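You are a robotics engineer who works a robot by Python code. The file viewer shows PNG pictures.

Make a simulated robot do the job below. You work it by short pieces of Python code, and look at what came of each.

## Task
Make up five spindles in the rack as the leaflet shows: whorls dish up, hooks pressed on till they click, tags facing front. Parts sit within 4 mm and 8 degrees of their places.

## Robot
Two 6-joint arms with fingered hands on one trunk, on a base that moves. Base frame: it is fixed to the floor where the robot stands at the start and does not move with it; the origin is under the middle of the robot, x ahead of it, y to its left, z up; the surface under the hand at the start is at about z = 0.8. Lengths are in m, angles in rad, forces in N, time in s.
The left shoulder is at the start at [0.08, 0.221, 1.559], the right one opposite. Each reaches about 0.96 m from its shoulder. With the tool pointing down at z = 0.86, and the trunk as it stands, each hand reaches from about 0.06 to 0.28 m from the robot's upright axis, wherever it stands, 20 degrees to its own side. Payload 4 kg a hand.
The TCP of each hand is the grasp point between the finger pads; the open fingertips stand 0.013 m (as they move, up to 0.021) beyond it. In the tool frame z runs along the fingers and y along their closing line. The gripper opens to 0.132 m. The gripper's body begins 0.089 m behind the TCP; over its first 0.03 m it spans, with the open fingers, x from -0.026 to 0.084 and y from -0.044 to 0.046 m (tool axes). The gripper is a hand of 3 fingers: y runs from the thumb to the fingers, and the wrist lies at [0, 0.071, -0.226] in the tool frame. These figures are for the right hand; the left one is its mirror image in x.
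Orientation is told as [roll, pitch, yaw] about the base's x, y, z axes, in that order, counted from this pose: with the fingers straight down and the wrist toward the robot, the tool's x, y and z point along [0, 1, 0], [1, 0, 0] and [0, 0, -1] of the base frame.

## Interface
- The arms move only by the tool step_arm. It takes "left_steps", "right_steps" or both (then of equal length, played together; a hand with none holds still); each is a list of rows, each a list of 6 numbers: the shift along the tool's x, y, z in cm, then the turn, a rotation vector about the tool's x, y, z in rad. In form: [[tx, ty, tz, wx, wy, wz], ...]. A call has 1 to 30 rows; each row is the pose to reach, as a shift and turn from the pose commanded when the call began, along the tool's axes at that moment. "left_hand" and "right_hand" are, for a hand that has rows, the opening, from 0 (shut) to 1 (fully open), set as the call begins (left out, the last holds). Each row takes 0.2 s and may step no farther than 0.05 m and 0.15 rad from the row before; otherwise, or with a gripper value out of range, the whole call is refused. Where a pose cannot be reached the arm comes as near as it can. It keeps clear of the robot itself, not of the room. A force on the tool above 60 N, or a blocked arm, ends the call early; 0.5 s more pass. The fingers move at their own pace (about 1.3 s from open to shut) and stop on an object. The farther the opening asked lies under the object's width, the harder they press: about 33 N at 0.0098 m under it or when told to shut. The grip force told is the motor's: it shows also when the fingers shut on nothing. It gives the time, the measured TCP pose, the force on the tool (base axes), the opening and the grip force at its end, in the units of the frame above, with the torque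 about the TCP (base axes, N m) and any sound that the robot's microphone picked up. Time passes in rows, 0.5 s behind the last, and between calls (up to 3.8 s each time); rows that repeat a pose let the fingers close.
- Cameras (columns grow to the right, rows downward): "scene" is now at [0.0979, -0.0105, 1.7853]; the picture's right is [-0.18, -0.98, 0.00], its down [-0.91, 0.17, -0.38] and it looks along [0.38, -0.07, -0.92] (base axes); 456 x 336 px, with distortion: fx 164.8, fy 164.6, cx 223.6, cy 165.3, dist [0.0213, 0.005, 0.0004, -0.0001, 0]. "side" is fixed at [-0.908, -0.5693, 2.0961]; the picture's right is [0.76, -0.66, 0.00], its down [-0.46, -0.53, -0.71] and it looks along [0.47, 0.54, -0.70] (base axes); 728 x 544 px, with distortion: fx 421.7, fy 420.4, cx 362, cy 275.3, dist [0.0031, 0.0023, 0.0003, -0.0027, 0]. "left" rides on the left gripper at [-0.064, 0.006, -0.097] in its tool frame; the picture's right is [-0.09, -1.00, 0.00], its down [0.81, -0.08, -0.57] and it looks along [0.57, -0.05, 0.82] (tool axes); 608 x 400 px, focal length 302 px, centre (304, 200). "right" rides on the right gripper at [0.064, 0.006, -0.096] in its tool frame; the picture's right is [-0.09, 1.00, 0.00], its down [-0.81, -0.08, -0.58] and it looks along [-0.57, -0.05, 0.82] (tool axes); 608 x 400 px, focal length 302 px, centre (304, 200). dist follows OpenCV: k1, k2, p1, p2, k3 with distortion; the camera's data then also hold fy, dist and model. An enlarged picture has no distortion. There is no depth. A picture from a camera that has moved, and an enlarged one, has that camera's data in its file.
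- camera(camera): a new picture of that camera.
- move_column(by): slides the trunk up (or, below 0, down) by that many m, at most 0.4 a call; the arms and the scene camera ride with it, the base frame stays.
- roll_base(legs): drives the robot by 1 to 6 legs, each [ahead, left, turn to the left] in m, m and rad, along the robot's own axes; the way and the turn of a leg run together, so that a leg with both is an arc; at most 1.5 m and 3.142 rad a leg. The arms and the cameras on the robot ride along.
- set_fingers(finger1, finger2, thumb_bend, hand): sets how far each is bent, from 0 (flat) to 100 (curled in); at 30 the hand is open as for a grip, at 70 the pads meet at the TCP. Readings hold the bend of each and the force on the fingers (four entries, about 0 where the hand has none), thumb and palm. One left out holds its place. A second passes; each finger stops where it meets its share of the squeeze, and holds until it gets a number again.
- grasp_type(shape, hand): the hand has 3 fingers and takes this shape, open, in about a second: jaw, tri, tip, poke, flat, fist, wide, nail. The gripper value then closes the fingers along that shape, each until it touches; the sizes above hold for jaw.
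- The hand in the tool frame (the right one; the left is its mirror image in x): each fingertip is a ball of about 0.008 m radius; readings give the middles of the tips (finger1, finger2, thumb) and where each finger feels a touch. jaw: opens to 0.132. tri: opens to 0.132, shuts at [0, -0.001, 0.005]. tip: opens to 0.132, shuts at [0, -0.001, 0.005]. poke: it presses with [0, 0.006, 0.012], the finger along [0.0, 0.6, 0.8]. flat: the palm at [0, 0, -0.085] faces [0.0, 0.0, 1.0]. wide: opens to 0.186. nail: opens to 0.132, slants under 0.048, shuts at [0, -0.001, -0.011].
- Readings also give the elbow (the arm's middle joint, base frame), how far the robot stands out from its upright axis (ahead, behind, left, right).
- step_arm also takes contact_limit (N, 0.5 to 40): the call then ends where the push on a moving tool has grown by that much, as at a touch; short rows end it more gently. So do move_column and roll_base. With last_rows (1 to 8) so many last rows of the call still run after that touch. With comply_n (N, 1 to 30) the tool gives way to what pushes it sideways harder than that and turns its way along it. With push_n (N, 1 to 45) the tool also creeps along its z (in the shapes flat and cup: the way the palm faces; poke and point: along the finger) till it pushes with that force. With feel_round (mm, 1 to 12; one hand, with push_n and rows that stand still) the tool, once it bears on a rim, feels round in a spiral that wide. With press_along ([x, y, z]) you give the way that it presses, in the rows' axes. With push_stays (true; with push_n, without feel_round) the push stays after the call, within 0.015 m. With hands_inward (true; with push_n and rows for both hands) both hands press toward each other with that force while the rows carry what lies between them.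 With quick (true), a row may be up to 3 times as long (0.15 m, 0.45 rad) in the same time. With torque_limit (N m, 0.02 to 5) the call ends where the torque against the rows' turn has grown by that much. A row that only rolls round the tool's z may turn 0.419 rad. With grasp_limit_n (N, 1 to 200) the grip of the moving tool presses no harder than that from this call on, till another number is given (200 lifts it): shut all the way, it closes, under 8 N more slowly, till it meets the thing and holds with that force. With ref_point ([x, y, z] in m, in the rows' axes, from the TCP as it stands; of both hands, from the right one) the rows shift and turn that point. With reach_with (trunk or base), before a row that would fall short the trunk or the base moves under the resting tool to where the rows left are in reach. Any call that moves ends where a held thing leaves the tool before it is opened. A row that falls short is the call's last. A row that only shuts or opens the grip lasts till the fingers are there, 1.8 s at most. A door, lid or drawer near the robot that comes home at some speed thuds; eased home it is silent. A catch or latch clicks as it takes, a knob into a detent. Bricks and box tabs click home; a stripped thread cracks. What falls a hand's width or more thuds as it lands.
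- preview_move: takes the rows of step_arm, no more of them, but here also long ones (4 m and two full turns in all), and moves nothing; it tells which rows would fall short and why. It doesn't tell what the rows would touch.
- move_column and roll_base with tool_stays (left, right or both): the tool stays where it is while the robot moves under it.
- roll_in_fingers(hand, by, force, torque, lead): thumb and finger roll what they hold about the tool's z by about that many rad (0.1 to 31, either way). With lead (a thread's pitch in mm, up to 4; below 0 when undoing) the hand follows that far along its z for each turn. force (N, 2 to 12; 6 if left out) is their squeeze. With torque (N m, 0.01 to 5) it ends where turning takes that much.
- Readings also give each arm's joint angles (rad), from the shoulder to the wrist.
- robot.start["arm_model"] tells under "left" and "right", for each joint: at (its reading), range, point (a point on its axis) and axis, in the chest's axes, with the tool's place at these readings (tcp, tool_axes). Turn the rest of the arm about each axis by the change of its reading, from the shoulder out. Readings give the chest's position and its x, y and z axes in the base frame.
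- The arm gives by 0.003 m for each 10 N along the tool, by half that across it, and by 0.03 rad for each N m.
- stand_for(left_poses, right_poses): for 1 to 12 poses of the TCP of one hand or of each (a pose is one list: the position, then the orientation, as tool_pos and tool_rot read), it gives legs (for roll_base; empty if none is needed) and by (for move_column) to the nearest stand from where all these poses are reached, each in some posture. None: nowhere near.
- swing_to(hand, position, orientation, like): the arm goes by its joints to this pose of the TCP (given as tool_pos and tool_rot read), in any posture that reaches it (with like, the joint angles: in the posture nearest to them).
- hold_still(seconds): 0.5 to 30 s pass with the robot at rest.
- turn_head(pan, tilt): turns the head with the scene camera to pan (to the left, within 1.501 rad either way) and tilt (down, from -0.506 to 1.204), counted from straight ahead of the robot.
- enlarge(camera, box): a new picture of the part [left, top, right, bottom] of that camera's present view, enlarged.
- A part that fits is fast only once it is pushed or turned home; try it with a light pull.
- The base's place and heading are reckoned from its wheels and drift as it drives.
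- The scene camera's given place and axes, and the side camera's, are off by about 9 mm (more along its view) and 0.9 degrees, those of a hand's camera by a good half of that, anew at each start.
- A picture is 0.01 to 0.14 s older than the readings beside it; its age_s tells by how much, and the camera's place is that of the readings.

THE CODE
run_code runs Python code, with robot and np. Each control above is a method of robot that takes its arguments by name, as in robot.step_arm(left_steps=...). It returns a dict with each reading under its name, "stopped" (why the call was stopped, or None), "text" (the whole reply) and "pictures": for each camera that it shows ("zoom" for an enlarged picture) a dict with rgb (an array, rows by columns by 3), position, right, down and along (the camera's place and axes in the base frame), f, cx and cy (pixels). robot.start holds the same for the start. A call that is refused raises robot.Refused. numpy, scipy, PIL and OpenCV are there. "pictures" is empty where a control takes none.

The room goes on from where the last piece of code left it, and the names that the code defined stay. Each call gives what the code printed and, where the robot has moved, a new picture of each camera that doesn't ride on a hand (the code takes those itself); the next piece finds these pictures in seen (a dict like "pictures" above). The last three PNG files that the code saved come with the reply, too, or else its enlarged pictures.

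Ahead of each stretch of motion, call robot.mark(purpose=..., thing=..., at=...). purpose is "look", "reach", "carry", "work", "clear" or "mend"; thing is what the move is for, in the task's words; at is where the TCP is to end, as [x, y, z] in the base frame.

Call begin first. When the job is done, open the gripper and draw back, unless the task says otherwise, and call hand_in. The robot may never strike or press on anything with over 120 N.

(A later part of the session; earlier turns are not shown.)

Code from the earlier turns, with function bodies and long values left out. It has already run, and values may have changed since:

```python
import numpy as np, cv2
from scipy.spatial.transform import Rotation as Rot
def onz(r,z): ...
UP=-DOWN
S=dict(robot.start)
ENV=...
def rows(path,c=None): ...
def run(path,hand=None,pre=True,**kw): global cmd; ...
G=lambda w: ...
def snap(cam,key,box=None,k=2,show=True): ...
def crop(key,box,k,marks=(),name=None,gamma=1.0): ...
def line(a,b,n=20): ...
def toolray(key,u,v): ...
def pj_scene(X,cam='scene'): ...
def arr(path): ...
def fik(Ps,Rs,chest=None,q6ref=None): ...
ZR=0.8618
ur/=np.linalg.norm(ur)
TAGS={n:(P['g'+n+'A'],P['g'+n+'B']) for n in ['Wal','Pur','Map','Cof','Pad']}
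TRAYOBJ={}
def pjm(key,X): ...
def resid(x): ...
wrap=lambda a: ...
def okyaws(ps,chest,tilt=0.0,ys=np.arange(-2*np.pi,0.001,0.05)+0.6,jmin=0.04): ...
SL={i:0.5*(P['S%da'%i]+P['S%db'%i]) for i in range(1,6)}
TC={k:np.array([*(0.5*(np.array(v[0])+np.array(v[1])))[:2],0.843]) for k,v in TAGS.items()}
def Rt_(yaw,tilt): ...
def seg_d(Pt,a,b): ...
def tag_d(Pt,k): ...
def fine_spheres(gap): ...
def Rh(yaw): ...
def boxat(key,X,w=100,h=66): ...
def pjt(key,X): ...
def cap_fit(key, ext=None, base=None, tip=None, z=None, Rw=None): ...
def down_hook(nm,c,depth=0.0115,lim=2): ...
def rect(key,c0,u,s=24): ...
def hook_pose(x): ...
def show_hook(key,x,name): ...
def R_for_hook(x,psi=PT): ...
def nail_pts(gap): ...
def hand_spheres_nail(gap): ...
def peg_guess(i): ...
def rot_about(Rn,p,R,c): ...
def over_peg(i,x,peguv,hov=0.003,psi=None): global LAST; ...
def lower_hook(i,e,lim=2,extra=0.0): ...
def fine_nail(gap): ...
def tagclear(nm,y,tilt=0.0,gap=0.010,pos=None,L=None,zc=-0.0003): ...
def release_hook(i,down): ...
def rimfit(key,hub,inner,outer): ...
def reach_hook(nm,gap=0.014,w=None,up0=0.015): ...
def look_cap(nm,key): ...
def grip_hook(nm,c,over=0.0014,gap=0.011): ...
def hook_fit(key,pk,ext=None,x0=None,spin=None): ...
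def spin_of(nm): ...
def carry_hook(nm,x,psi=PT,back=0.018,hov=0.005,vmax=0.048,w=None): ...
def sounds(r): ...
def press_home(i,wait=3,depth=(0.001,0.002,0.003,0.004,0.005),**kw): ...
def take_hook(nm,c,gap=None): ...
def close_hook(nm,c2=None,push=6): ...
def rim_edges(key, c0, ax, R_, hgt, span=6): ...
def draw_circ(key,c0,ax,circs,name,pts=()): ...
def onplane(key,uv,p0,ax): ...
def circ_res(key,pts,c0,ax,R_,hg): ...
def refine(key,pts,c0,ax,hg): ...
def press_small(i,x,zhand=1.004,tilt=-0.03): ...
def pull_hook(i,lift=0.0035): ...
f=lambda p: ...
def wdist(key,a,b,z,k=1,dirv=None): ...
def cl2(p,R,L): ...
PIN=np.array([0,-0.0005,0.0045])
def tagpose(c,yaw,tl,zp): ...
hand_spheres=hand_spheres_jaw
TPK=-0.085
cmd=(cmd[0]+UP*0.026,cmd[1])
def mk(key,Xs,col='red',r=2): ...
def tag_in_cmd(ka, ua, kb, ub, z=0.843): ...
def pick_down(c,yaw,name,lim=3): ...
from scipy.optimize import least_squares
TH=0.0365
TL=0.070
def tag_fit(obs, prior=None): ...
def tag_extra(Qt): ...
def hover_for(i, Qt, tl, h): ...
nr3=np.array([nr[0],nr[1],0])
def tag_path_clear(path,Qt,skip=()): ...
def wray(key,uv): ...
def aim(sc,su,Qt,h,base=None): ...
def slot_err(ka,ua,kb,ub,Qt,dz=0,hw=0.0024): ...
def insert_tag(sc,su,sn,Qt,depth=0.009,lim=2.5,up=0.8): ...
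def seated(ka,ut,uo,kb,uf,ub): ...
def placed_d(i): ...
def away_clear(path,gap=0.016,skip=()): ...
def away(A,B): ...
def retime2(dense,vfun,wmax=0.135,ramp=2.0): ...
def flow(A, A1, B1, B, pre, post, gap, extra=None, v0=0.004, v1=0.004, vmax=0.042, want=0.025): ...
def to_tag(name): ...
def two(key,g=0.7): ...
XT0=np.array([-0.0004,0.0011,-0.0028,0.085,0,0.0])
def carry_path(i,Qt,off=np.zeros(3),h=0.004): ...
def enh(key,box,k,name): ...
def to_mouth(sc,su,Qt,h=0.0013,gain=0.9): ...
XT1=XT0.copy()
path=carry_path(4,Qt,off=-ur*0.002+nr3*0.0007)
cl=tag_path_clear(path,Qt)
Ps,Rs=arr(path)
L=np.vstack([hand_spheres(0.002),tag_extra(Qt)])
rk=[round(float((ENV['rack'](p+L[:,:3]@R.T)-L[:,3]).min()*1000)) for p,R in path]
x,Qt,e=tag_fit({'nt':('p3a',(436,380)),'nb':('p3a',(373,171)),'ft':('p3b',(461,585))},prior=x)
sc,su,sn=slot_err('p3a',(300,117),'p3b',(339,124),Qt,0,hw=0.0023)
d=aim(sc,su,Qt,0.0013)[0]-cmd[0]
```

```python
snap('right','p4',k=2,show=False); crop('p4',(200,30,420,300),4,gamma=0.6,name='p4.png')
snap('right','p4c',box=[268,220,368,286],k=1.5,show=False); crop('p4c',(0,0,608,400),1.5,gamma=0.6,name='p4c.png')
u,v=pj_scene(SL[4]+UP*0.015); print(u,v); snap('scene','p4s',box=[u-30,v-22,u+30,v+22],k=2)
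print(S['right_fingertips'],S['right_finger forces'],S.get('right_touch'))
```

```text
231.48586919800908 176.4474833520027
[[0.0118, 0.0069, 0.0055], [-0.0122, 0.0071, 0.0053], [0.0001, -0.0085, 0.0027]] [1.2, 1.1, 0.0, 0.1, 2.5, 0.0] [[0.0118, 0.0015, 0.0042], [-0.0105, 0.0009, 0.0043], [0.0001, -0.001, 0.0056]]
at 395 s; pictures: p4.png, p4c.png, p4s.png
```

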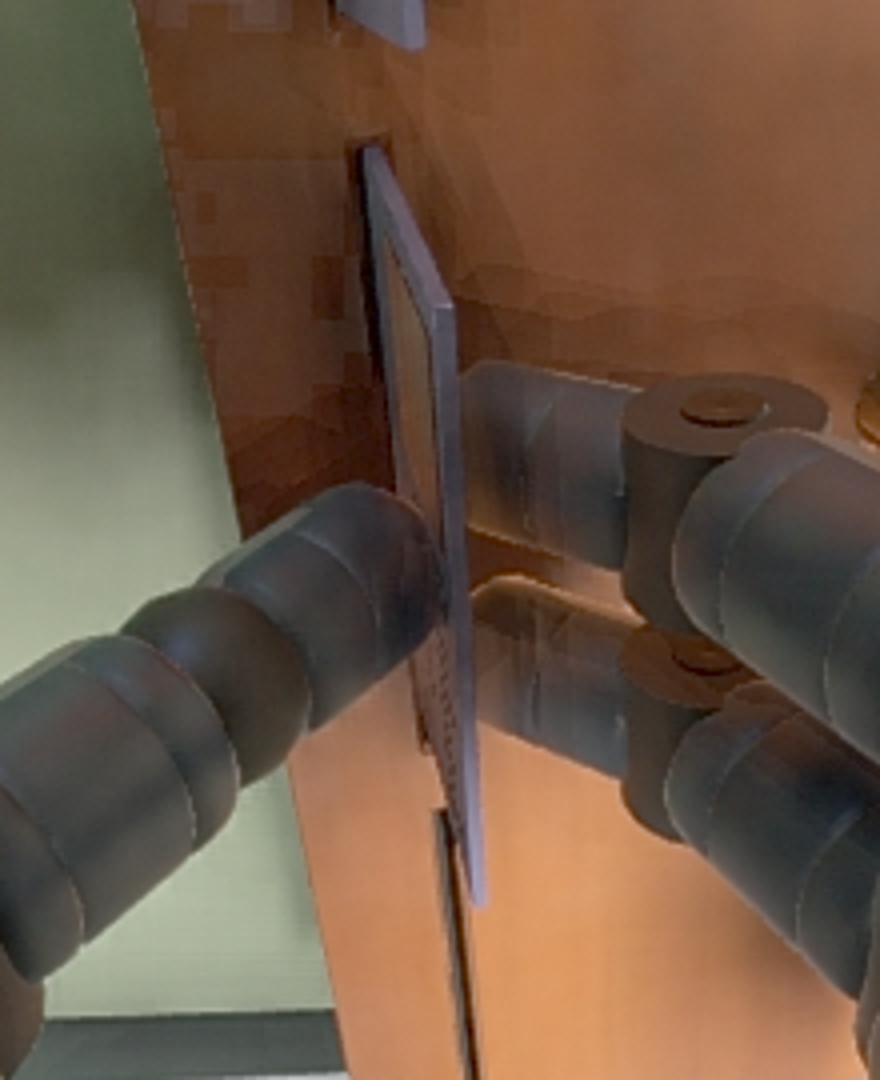

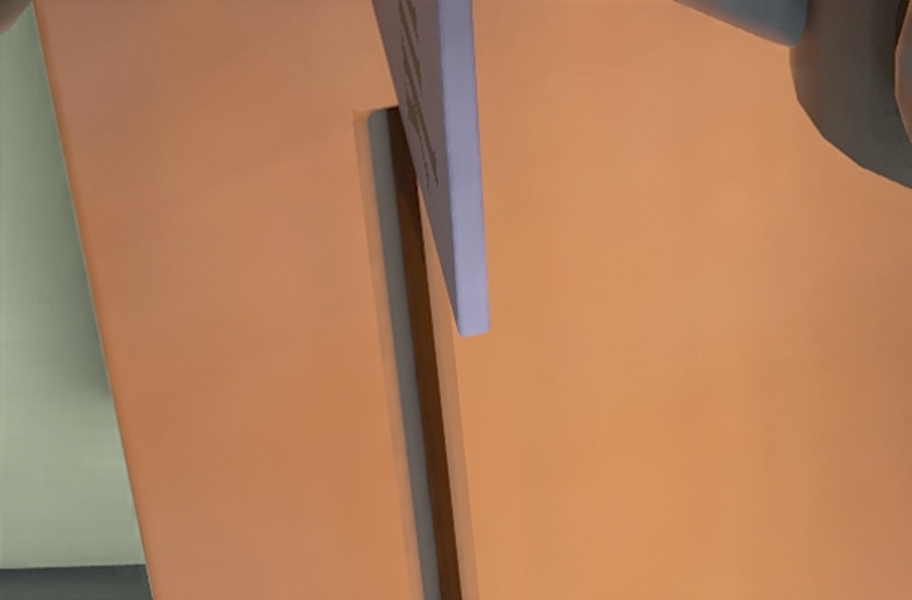

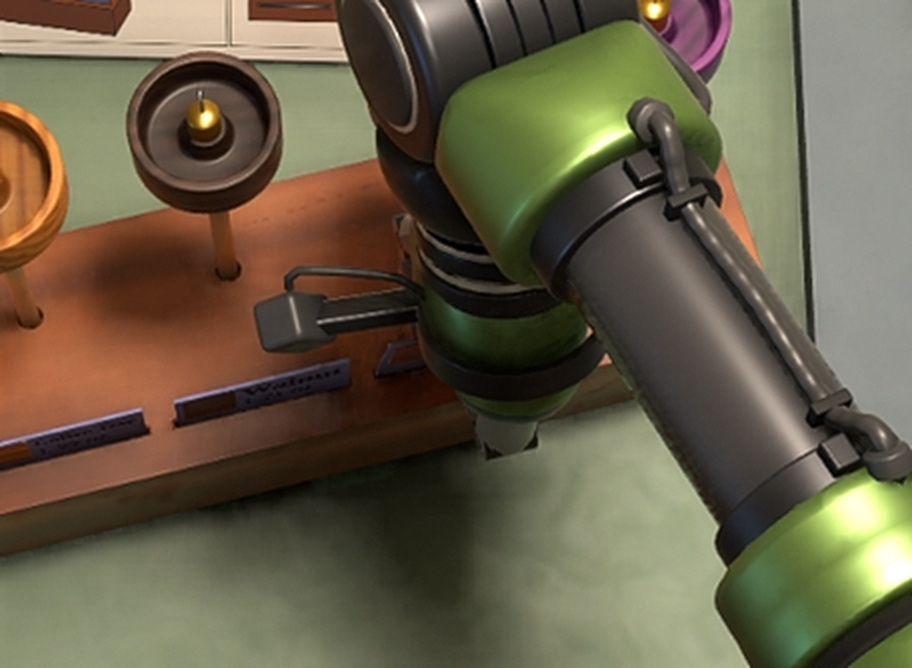

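```python
def tag_fit2(obs,x0,sig):
    loc={'nt':[TL/2,0,0],'nb':[TL/2,0,TH],'ft':[-TL/2,0,0],'fb':[-TL/2,0,TH]}
    def pts(x): Rm=Rot.from_rotvec(x[3:]).as_matrix(); return {k:x[:3]+Rm@np.array(v) for k,v in loc.items()}
    def res(x):
        Q=pts(x); e=[]
        for k,(key,uv) in obs.items():
            o,d=toolray(key,*uv); v=Q[k]-o; e+=list((v-d*(v@d))/0.0001)
        return np.array(e+list((x-x0)/sig))
    s=least_squares(res,x0); return s.x,pts(s.x),np.abs(s.fun).max()
x4,Q4,e=tag_fit2({'nt':('p4a',(509,559)),'nb':('p4a',(346,197)),'ft':('p4c',(475,333))},np.array([-0.003,0.001,-0.008,0.15,0.13,0]),np.array([.01,.01,.01,.3,.3,.1])); print(np.round(x4,4),{k:np.round(v*1000,1) for k,v in Q4.items()},e)
for dz in (0,-0.001,-0.002):
    sc,su,sn=slot_err('p4a',(285,180),'p4b',(339,264),Q4,dz,hw=0.0023)
    print(np.linalg.norm(onz(wray('p4a',(285,180)),ZR+dz)-onz(wray('p4b',(353,386)),ZR+dz)))
p,R=cmd; sc,su,sn=slot_err('p4a',(285,180),'p4b',(339,264),Q4,0,hw=0.0023)
for k,v in Q4.items(): X=p+R@v-sc; print(k,np.round([X@su*1000,X@sn*1000,X[2]*1000],1))
X=p+R@np.array([0,0,0.0045])-sc; print('pinch',np.round([X@su*1000,X@sn*1000,X[2]*1000],1))
```

```text
[-0.004   0.0014 -0.0064  0.1613  0.1129  0.0204] {'nt': array([ 30.8,   2.4, -10.3]), 'nb': array([35. , -3.4, 25.5]), 'ft': array([-38.7,   0.4,  -2.5]), 'fb': array([-34.6,  -5.4,  33.3])} 0.20409641666085973
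len 73.1 yaw 0.071 near: gap to outer end 1.3, across 0.4, h -1.9 | far: gap 2.3 across 0.5 h -10.5
0.0821202507069549
len 73.7 yaw 0.071 near: gap to outer end 1.2, across 0.3, h -1.9 | far: gap 3.1 across 0.4 h -10.5
0.08280483798385144
len 74.4 yaw 0.071 near: gap to outer end 1.0, across 0.2, h -1.9 | far: gap 3.9 across 0.3 h -10.5
0.08348942526074796
len 73.1 yaw 0.071 near: gap to outer end 1.3, across 0.4, h -1.9 | far: gap 2.3 across 0.5 h -10.5
nt [30.8 -1.3 34.3]
nb [35.2  0.4 -1.9]
ft [-38.7  -1.2  25.7]
fb [-34.2   0.5 -10.5]
pinch [ 0.1 -0.4 19.1]
at 395 s; pictures: none, as the robot has not moved
```

```python
A=cmd; B=aim(sc+sn*0.0003,su,Q4,-0.0103)
print(np.round((B[0]-A[0])*1000,1),np.round(Rot.from_matrix(B[1]@A[1].T).as_rotvec(),3))
print({k:round(v*1000,1) for k,v in cl2(*B,hand_spheres(0.014)).items() if v<0.03}, fik(B[0][None],B[1][None])[4])
L=hand_spheres(0.014); print('put3',(TRAYOBJ['put3'](B[0]+L[:,:3]@B[1].T)-L[:,3]).min())
path=line(A,B,7)[1:]
robot.mark(purpose='mend',thing='padauk tag',at=list(map(float,B[0])))
r=run(path,contact_limit=4)
print(S['right_fingertips'],S['right_finger forces'])
snap('right','p5',k=2,show=False); crop('p5',(200,30,420,300),4,gamma=0.6,name='p5.png')
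BB=[268,215,368,281]; two('p5',0.6); BB=[268,190,368,256]
```

```text
[-0.4  3.1 -4.3] [-0.122 -0.009 -0.001]
{'wh3': 29.0, 'sh4': 10.6, 'wh4': 15.5, 'rack': 2.8} [0.1133]
put3 0.02515418718921185
t=396.6 stopped: None pos [0.4011 0.0275 0.8808] d(mm) [ 1.4 -0.2 -0.2] dR [ 0.     0.004 -0.001] F [-0.4, 0.4, 0.3] T [0.0, 0.05, 0.02] gap 0.0001 grip 3.0
    ["right joints allow a turn about the tool's z of: [2.443, -3.316]"]
[[0.0118, 0.0069, 0.0055], [-0.0122, 0.0071, 0.0053], [0.0001, -0.0085, 0.0027]] [1.3, 1.1, 0.1, 0.0, 2.6, 0.1]
at 397 s; pictures: scene, side, p5.png, p5a.png, p5b.png
```

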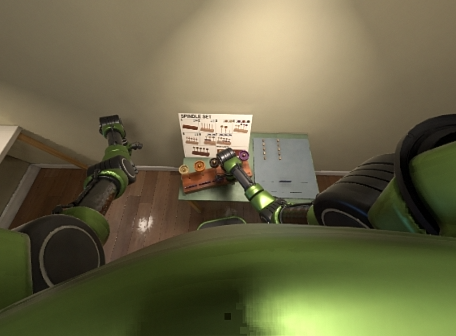

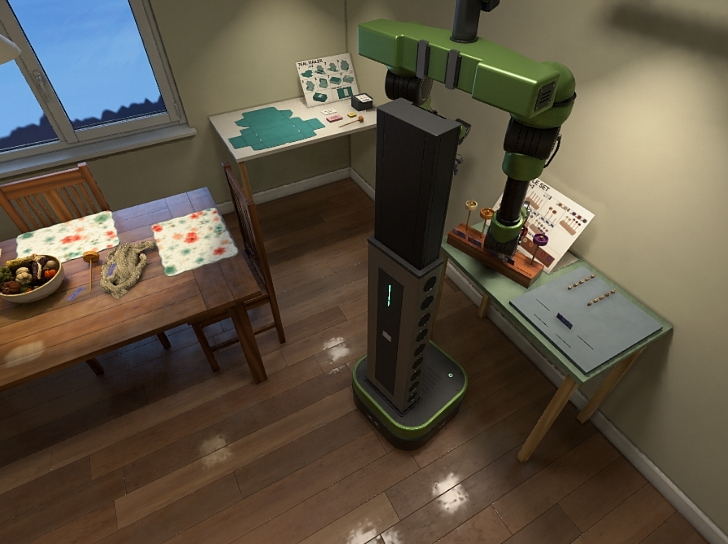

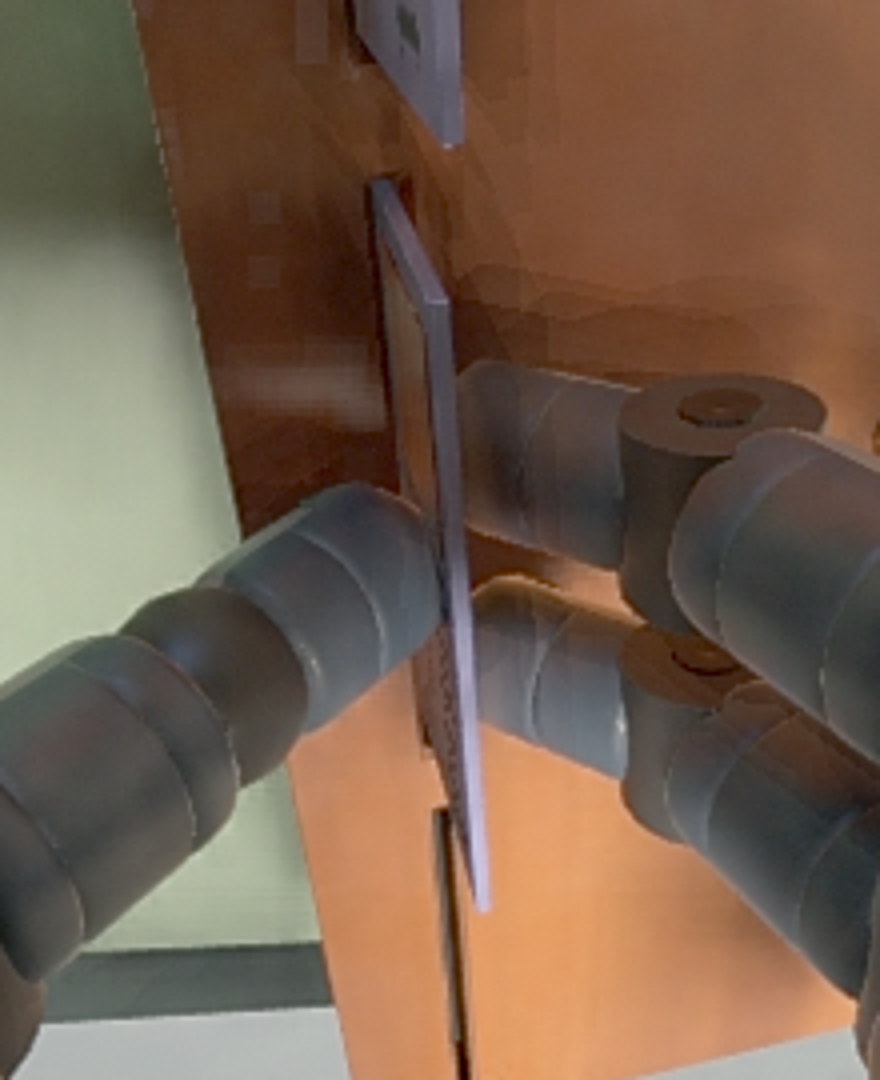

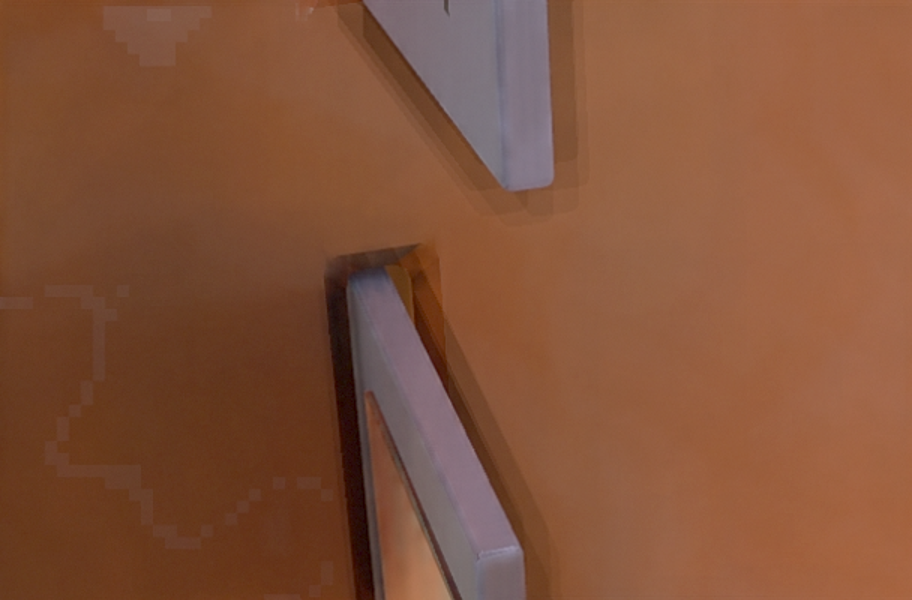

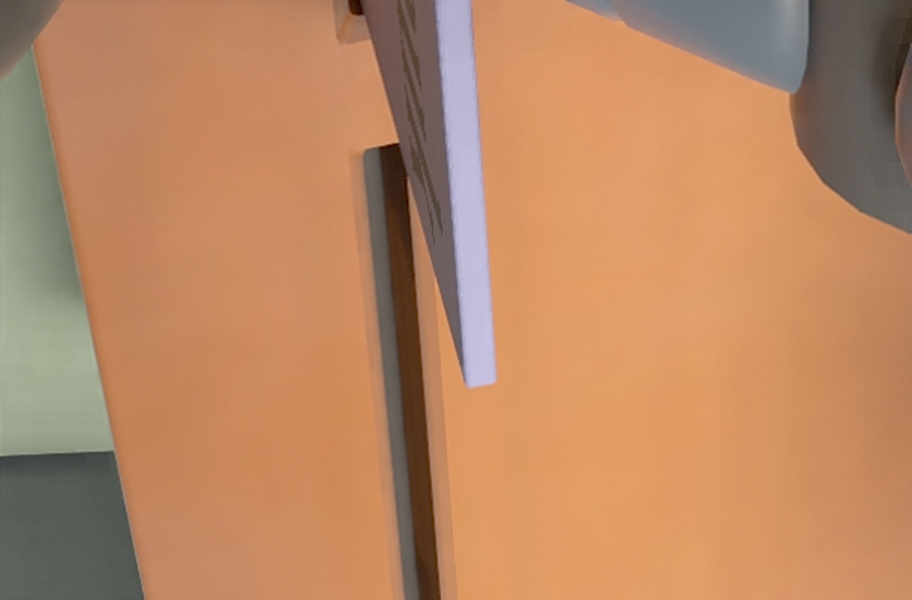

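```python
robot.mark(purpose='clear',thing='padauk tag',at=list(map(float,cmd[0]+UP*0.02)))
r=run([cmd],hand=G(0.014))
BB=[268,212,368,278]; two('p6',0.6); BB=[268,190,368,256]
TRAYOBJ['put4']=placed_d(4)
def to_tag(name,rise=0.015):
    A=cmd; B=tagpose(TC[name],-0.214,TPK,0.835); R1=A[1]@Rot.from_rotvec([-0.06,0,0]).as_matrix()
    A1=(A[0]+A[1]@PIN+UP*rise-nr3*0.0012-R1@PIN,R1); z=-R1[:,2]; B1=(B[0]+UP*0.018,B[1])
    return flow(A,A1,B1,B,[A1[0]+z*0.04,A1[0]+z*0.04-nr3*0.012],[B1[0]+UP*0.05,B1[0]+UP*0.035],0.016)
path=to_tag('Pur',0.019); cl=away_clear(path,0.014); print(cl); Ps,Rs=arr(path); print(np.round(Ps,3))
```

```text
t=398.0 stopped: None pos [0.401  0.0273 0.8811] d(mm) [ 1.3 -0.4  0.1] dR [ 0.     0.004 -0.001] F [-0.4, -0.9, 0.1] T [0.0, 0.02, 0.01] gap 0.014 grip 0.1
    ["right joints allow a turn about the tool's z of: [2.443, -3.316]"]
rows 19 elbow 0.039 jm 0.06 dq 0.16
{'tagPur': 4.9, 'put3': 24.8, 'put4': 2.7, 'wh3': 29.0, 'sh4': 10.6, 'wh4': 8.8, 'wh5': 27.6, 'rack': 2.6}
[[ 0.399  0.028  0.885]
 [ 0.399  0.028  0.892]
 [ 0.398  0.028  0.902]
 [ 0.393  0.027  0.915]
 [ 0.386  0.011  0.919]
 [ 0.383 -0.011  0.915]
 [ 0.38  -0.039  0.907]
 [ 0.377 -0.076  0.899]
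 [ 0.373 -0.116  0.892]
 [ 0.368 -0.156  0.888]
 [ 0.36  -0.196  0.887]
 [ 0.352 -0.234  0.887]
 [ 0.343 -0.263  0.888]
 [ 0.334 -0.285  0.886]
 [ 0.328 -0.299  0.876]
 [ 0.327 -0.301  0.862]
 [ 0.327 -0.301  0.852]
 [ 0.327 -0.301  0.844]
 [ 0.327 -0.301  0.84 ]]
at 398 s; pictures: scene, side, p6a.png, p6b.png
```

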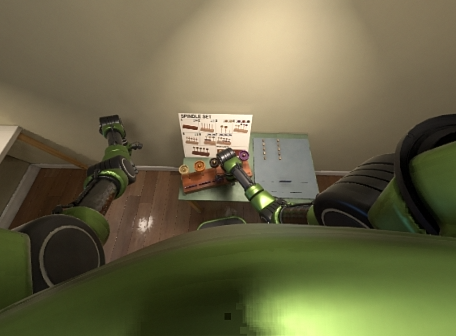

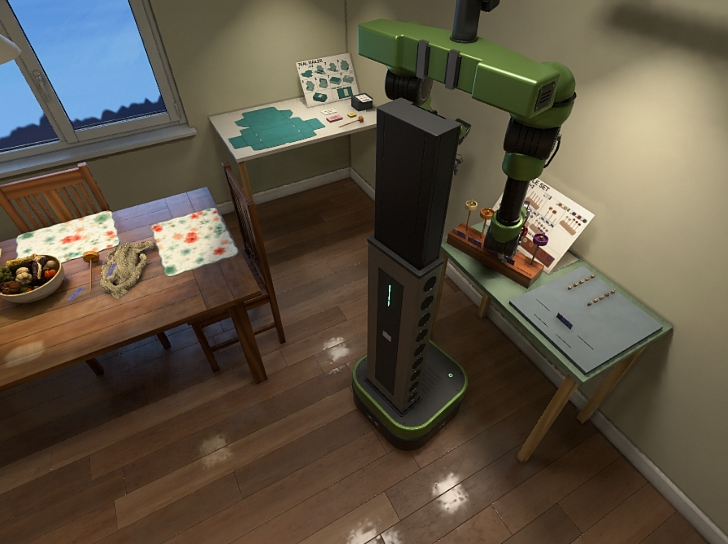

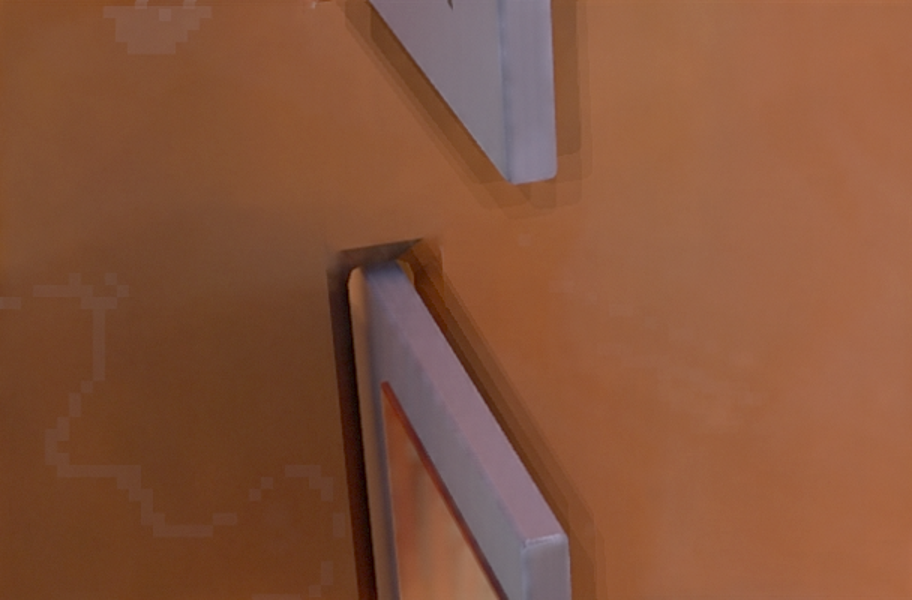

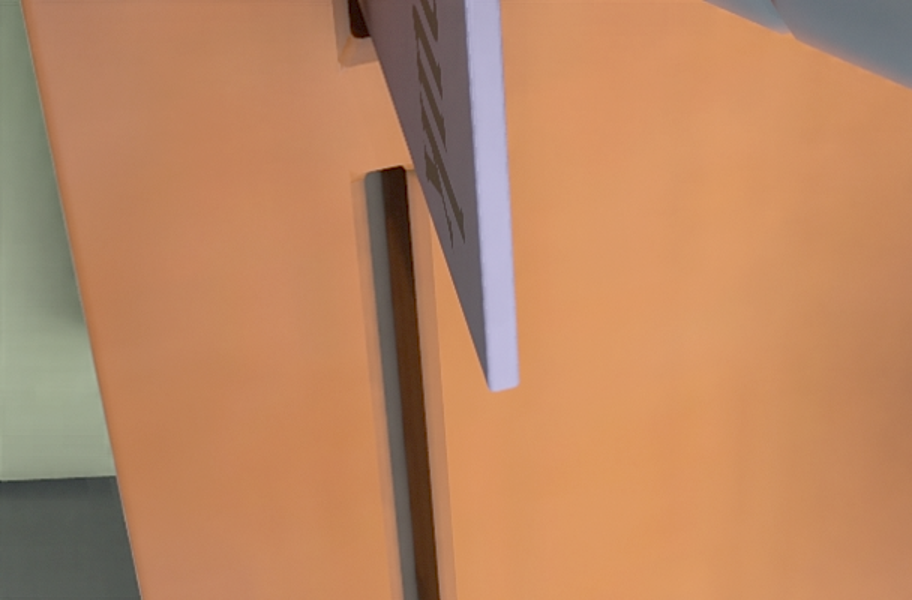

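```python
seated('p6a',(545,538),(327,253),'p6b',(505,388),(340,68))
print(onz(wray('p6a',(534,180)),ZR+0.0258),onz(wray('p6a',(545,538)),ZR+0.0258),onz(wray('p6b',(505,388)),ZR+0.0258))
t1,t2=onz(wray('p6a',(545,538)),ZR+0.0258),onz(wray('p6b',(505,388)),ZR+0.0258); assert abs(np.linalg.norm(t1-t2)-0.07)<0.001
robot.mark(purpose='reach',thing='purpleheart tag',at=list(map(float,path[-1][0])))
r=run(path,hand=G(0.014))
snap('right','u1',k=2,show=False)
crop('u1',(0,0,608,400),2,marks=mk('u1',list(TAGS['Pur'])),name='u1.png')
u,v=pj_scene(SL[3]+UP*0.05); snap('scene','u1s',box=[u-45,v-33,u+45,v+33],k=2.5)
```

```text
slot len 73.1 top above rack 25.7, top across -0.1 0.3, along 0.5
[0.3982 0.0708 0.8876] [0.3988 0.0599 0.8876] [ 0.404  -0.0098  0.8876]
t=402.1 stopped: None pos [ 0.3257 -0.3011  0.8388] d(mm) [-0.8  0.2 -0.7] dR [ 0.002 -0.001  0.   ] F [0.3, -0.1, 0.0] T [-0.05, 0.01, -0.01] gap 0.0143 grip 0.1
    ["right joints allow a turn about the tool's z of: [3.491, -2.443]"]
at 402 s; pictures: scene, side, u1.png, u1s.png
```

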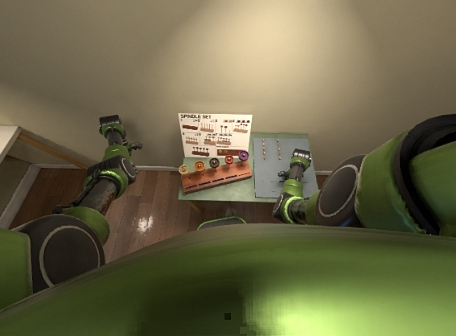

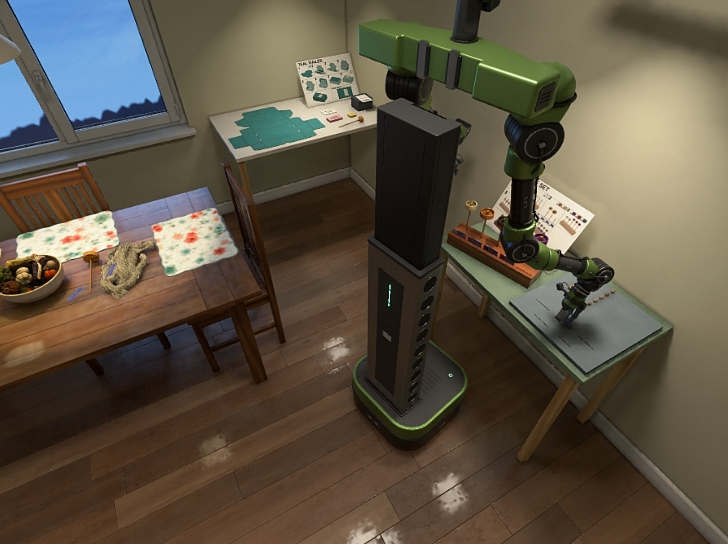

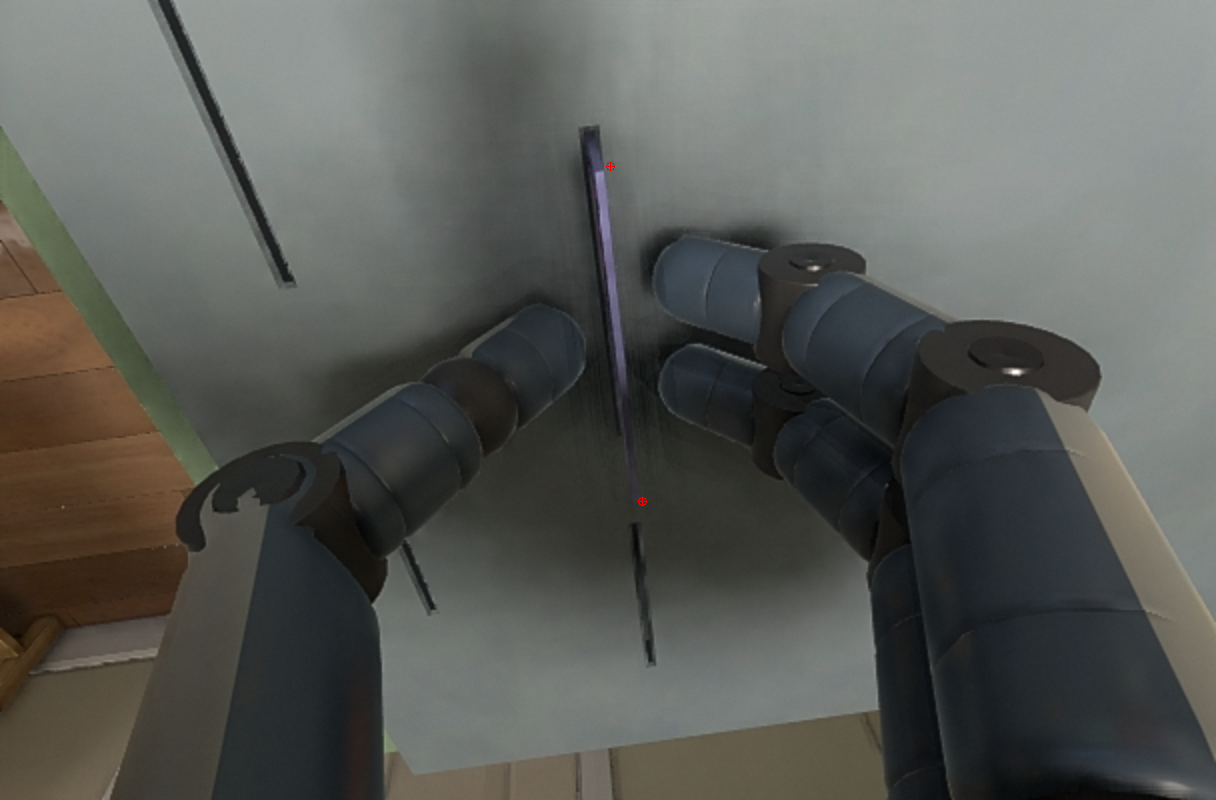

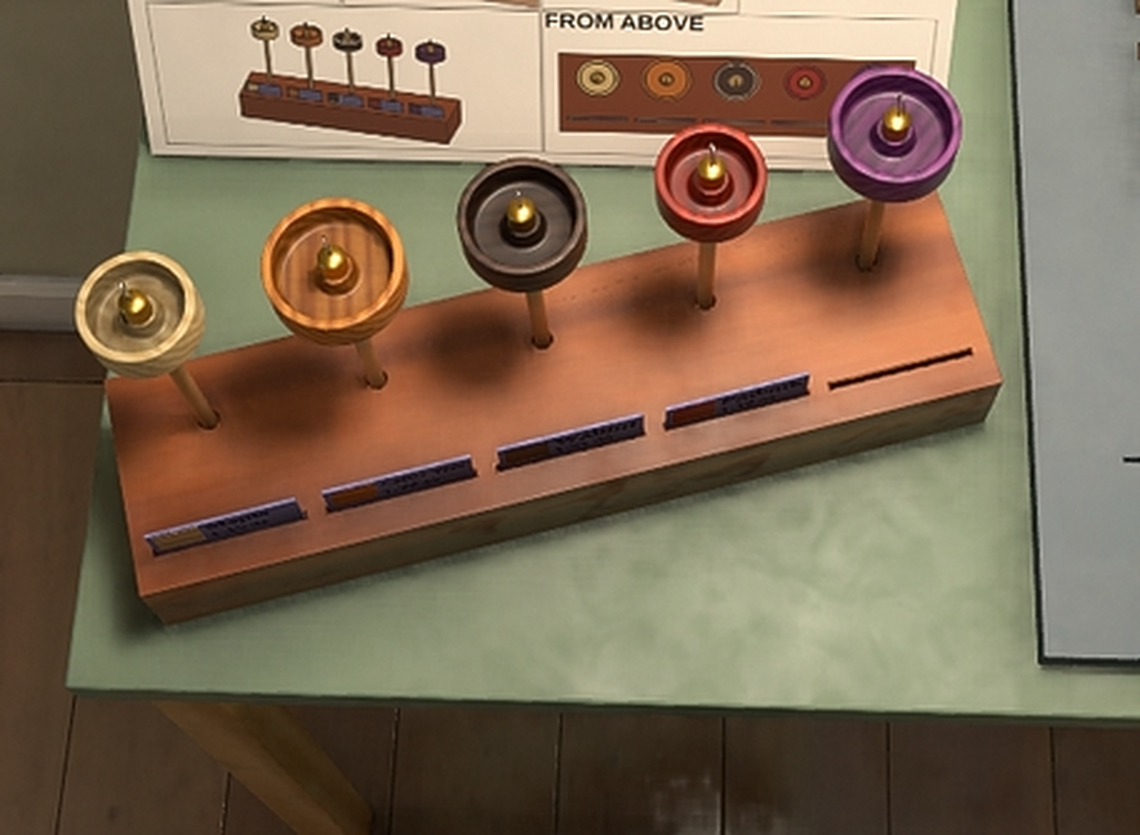

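```python
r=run([cmd],hand=0,grasp_limit_n=3)
print(S['right_fingertips'],S['right_finger forces'])
two('u2',0.6)
```

```text
t=403.5 stopped: None pos [ 0.3255 -0.3008  0.8389] d(mm) [-1.   0.5 -0.6] dR [ 0.002 -0.001  0.   ] F [-0.2, 0.2, 0.0] T [0.02, -0.03, 0.01] gap 0.0011 grip 3.3
    ["right joints allow a turn about the tool's z of: [3.491, -2.443]"]
[[0.0119, 0.0077, 0.0053], [-0.0126, 0.0078, 0.0058], [0.0004, -0.0088, 0.0028]] [1.3, 1.4, 0.0, 0.0, 2.5, 0.1]
at 404 s; pictures: scene, side, u2a.png, u2b.png
```

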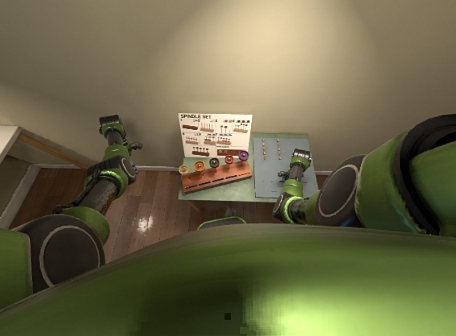

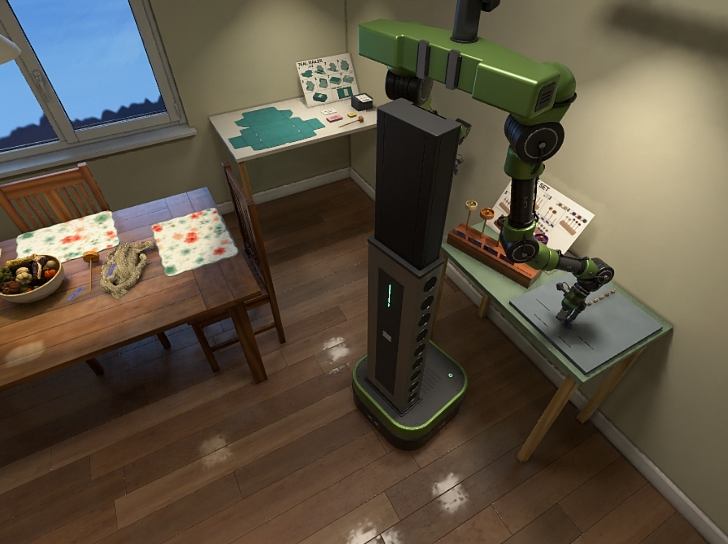

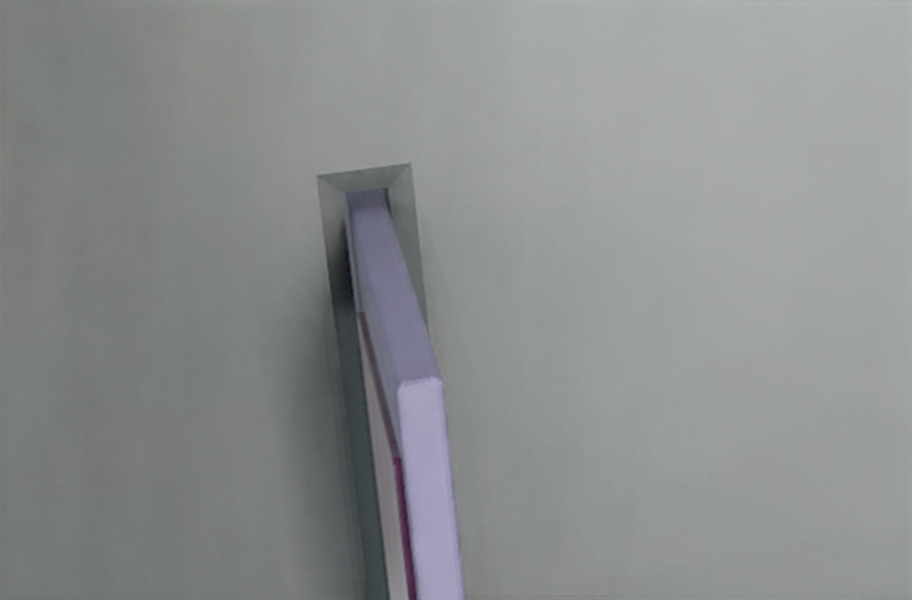

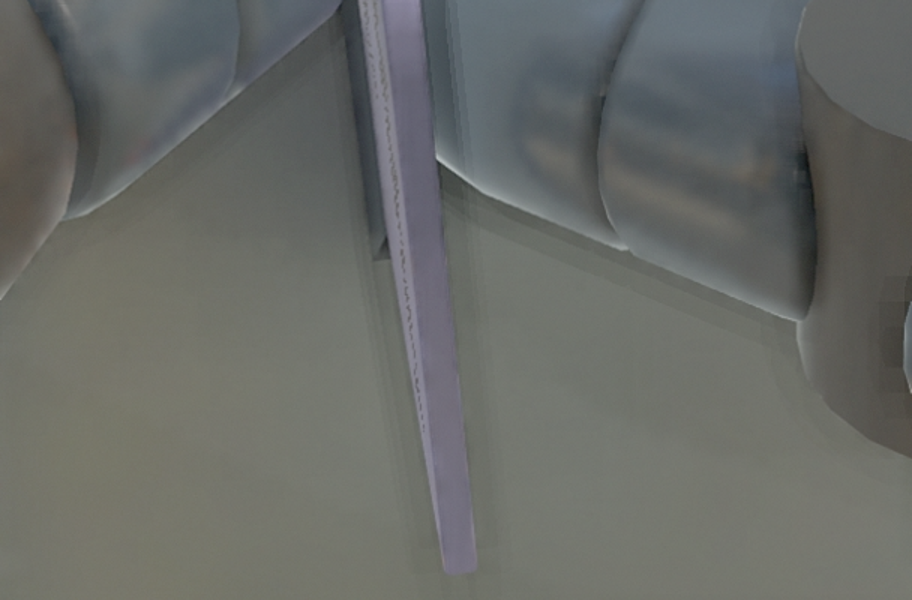

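```python
x,Qt,e=tag_fit({'nt':('u2a',(420,379)),'ft':('u2b',(460,572))},prior=XT0); print(np.round(x,4),{k:np.round(v*1000,1) for k,v in Qt.items()},e)
TRAYOBJ.pop('tagPur',None)
path=carry_path(5,Qt,off=-ur*0.0018+nr3*0.0005); cl=tag_path_clear(path,Qt); print(cl); Ps,Rs=arr(path); print(np.round(Ps,3))
L=np.vstack([hand_spheres(0.002),tag_extra(Qt)]); rk=[round(float((ENV['rack'](p+L[:,:3]@R.T)-L[:,3]).min()*1000)) for p,R in path]; print(rk)
print(np.round(fik(Ps,Rs)[4],2)); print(robot.preview_move(right_steps=rows(path))['text'])
```

```text
[-0.0003 -0.0001 -0.0033  0.0855 -0.0084  0.0016] {'nt': array([34.7, -0.1, -3. ]), 'nb': array([34.4, -3.2, 33.4]), 'ft': array([-35.3,  -0.2,  -3.6]), 'fb': array([-35.6,  -3.3,  32.8])} 0.4212600791843027
rows 18 elbow 0.058 jm 0.05 dq 0.13
{'put4': 9.9, 'sh5': 18.6, 'wh5': 7.1, 'rack': 1.8}
[[ 0.327 -0.301  0.843]
 [ 0.327 -0.301  0.848]
 [ 0.327 -0.301  0.855]
 [ 0.327 -0.301  0.865]
 [ 0.328 -0.299  0.88 ]
 [ 0.333 -0.281  0.889]
 [ 0.339 -0.255  0.887]
 [ 0.345 -0.221  0.884]
 [ 0.352 -0.181  0.885]
 [ 0.358 -0.142  0.891]
 [ 0.365 -0.112  0.898]
 [ 0.372 -0.092  0.905]
 [ 0.379 -0.077  0.909]
 [ 0.387 -0.067  0.911]
 [ 0.394 -0.061  0.911]
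 [ 0.4   -0.059  0.907]
 [ 0.402 -0.058  0.902]
 [ 0.403 -0.058  0.899]]
[151, 153, 157, 163, 170, 155, 129, 95, 58, 30, 21, 16, 14, 14, 14, 10, 5, 2]
[0.19 0.18 0.15 0.12 0.08 0.07 0.1  0.12 0.13 0.12 0.1  0.08 0.06 0.05 0.05 0.07 0.08 0.09]
every row is in reach
right fingertips at the last pose, as now bent (base frame): [[0.41, -0.046, 0.895], [0.412, -0.07, 0.895], [0.395, -0.059, 0.894]]
at 404 s; pictures: scene, side
```

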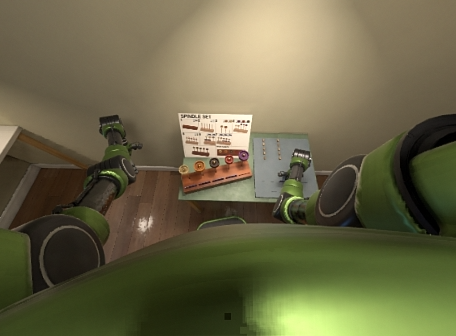

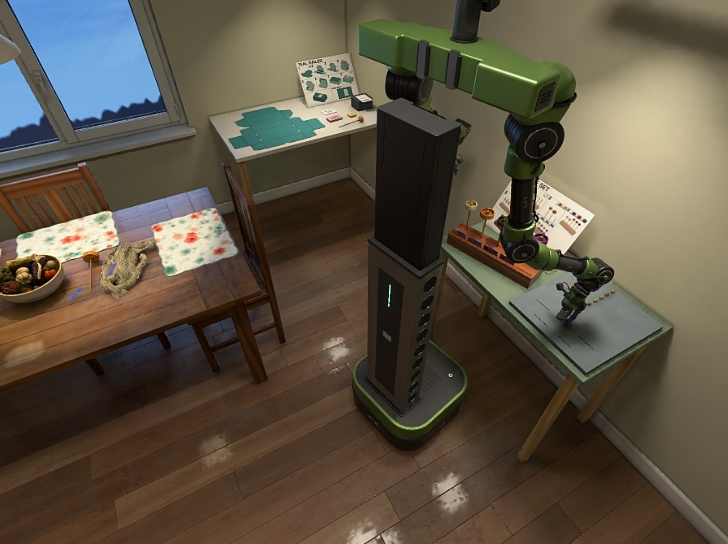

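```python
robot.mark(purpose='carry',thing='purpleheart tag',at=list(map(float,path[-1][0]-UP*0.014)))
r=run(path); print(S['right_fingertips'],S['right_finger forces'])
two('u3',0.6)
```

```text
t=407.7 stopped: None pos [ 0.4025 -0.0588  0.9005] d(mm) [-0.7 -0.4  1.8] dR [0.004 0.001 0.   ] F [0.0, 0.5, -0.4] T [0.03, 0.0, -0.03] gap 0.0011 grip 3.2
    ["right joints allow a turn about the tool's z of: [2.967, -2.793]"]
[[0.0119, 0.0077, 0.0053], [-0.0126, 0.0078, 0.0058], [-0.0002, -0.0091, 0.0036]] [1.2, 1.0, 0.0, 0.1, 2.2, 0.0]
at 408 s; pictures: scene, side, u3a.png, u3b.png
```

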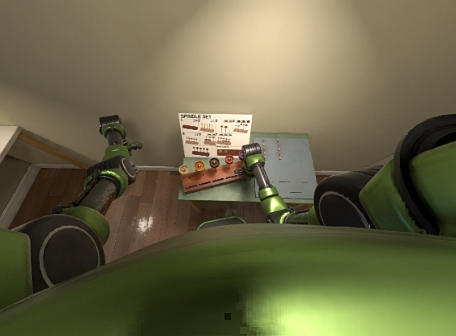

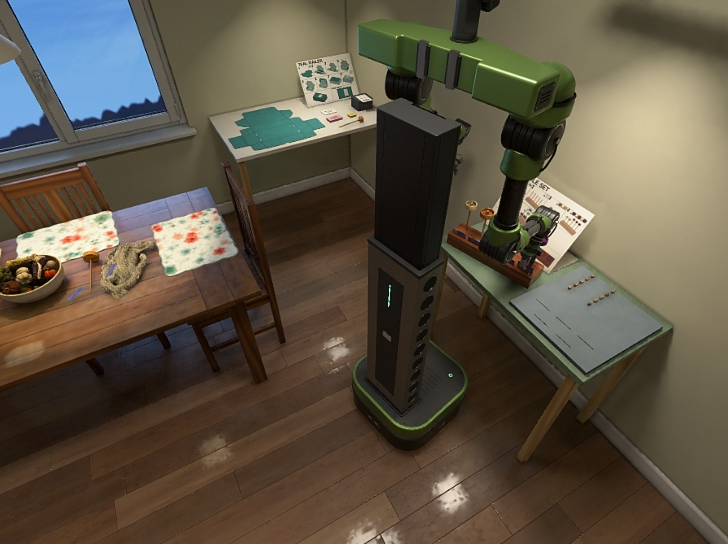

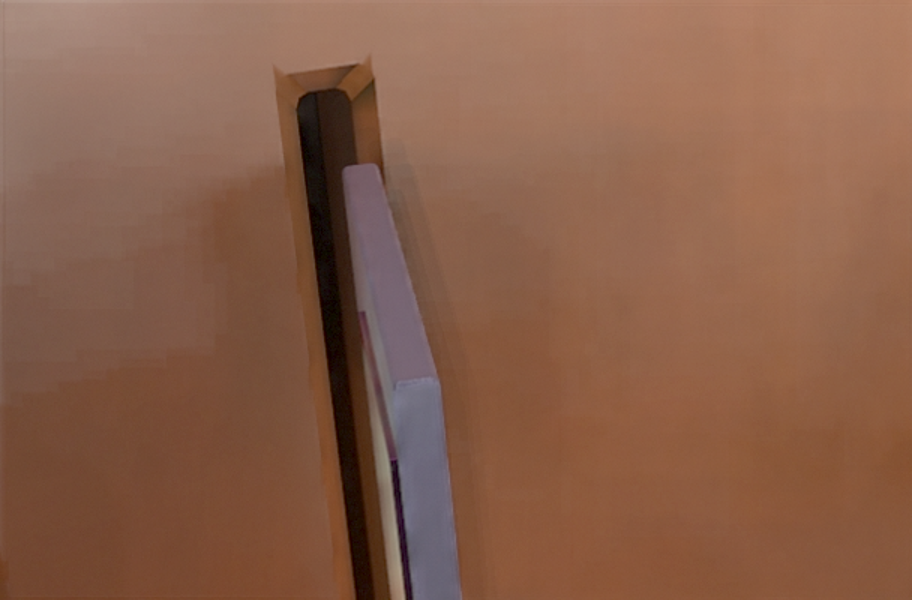

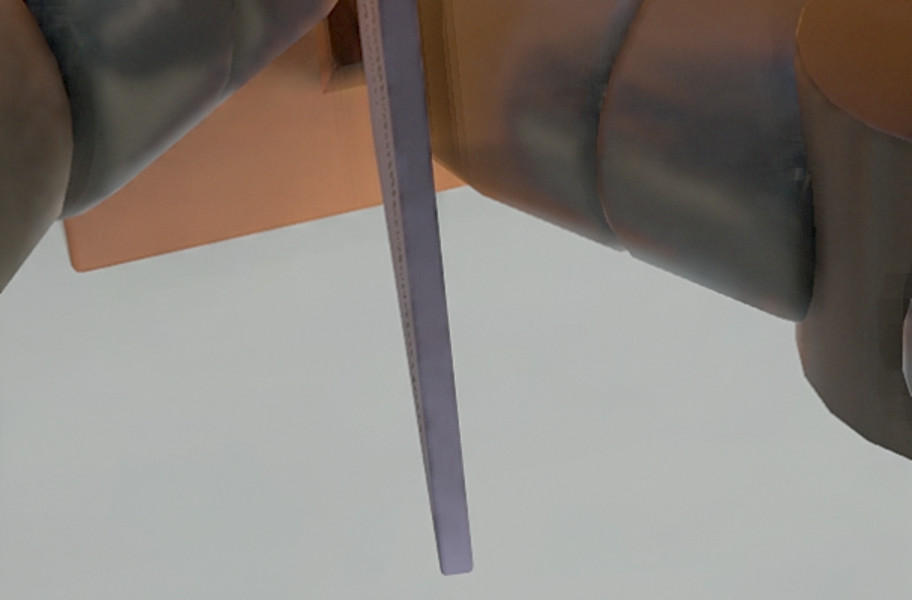

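```python
x,Qt,e=tag_fit({'nt':('u3a',(416,380)),'nb':('u3a',(360,166)),'ft':('u3b',(457,573))},prior=x); print(np.round(x,4),{k:np.round(v*1000,1) for k,v in Qt.items()},e)
for dz in (0,-0.001,-0.0005): sc,su,sn=slot_err('u3a',(275,76),'u3b',(324,94),Qt,dz,hw=0.0023)
sc[2]=ZR
d=aim(sc,su,Qt,0.0013)[0]-cmd[0]; print(np.round(d*1000,1)); assert np.linalg.norm(d[:2])<0.0035
r=to_mouth(sc,su,Qt,gain=0.85); two('u4',0.6)
```

```text
[-0.0001 -0.0002 -0.0036  0.0779 -0.0041  0.0017] {'nt': array([34.9, -0.2, -3.5]), 'nb': array([34.7, -3. , 32.9]), 'ft': array([-35.1,  -0.3,  -3.8]), 'fb': array([-35.3,  -3.1,  32.6])} 0.26256949823761094
len 72.8 yaw 0.069 near: gap to outer end 3.4, across 0.2, h 4.5 | far: gap -0.6 across 0.3 h 4.2
len 73.4 yaw 0.069 near: gap to outer end 3.2, across 0.0, h 4.5 | far: gap 0.1 across 0.2 h 4.2
len 73.1 yaw 0.069 near: gap to outer end 3.3, across 0.1, h 4.5 | far: gap -0.2 across 0.2 h 4.2
[-0.3  1.9 -3.1]
[-0.3  1.6 -3.1]
t=408.3 stopped: None pos [ 0.403  -0.0572  0.8964] d(mm) [ 0.1 -0.4  0.7] dR [-0.004 -0.002  0.002] F [0.3, 0.5, -0.8] T [-0.02, 0.02, 0.0] gap 0.0011 grip 3.1
    ["right joints allow a turn about the tool's z of: [2.967, -2.793]"]
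at 408 s; pictures: scene, side, u4a.png, u4b.png
```

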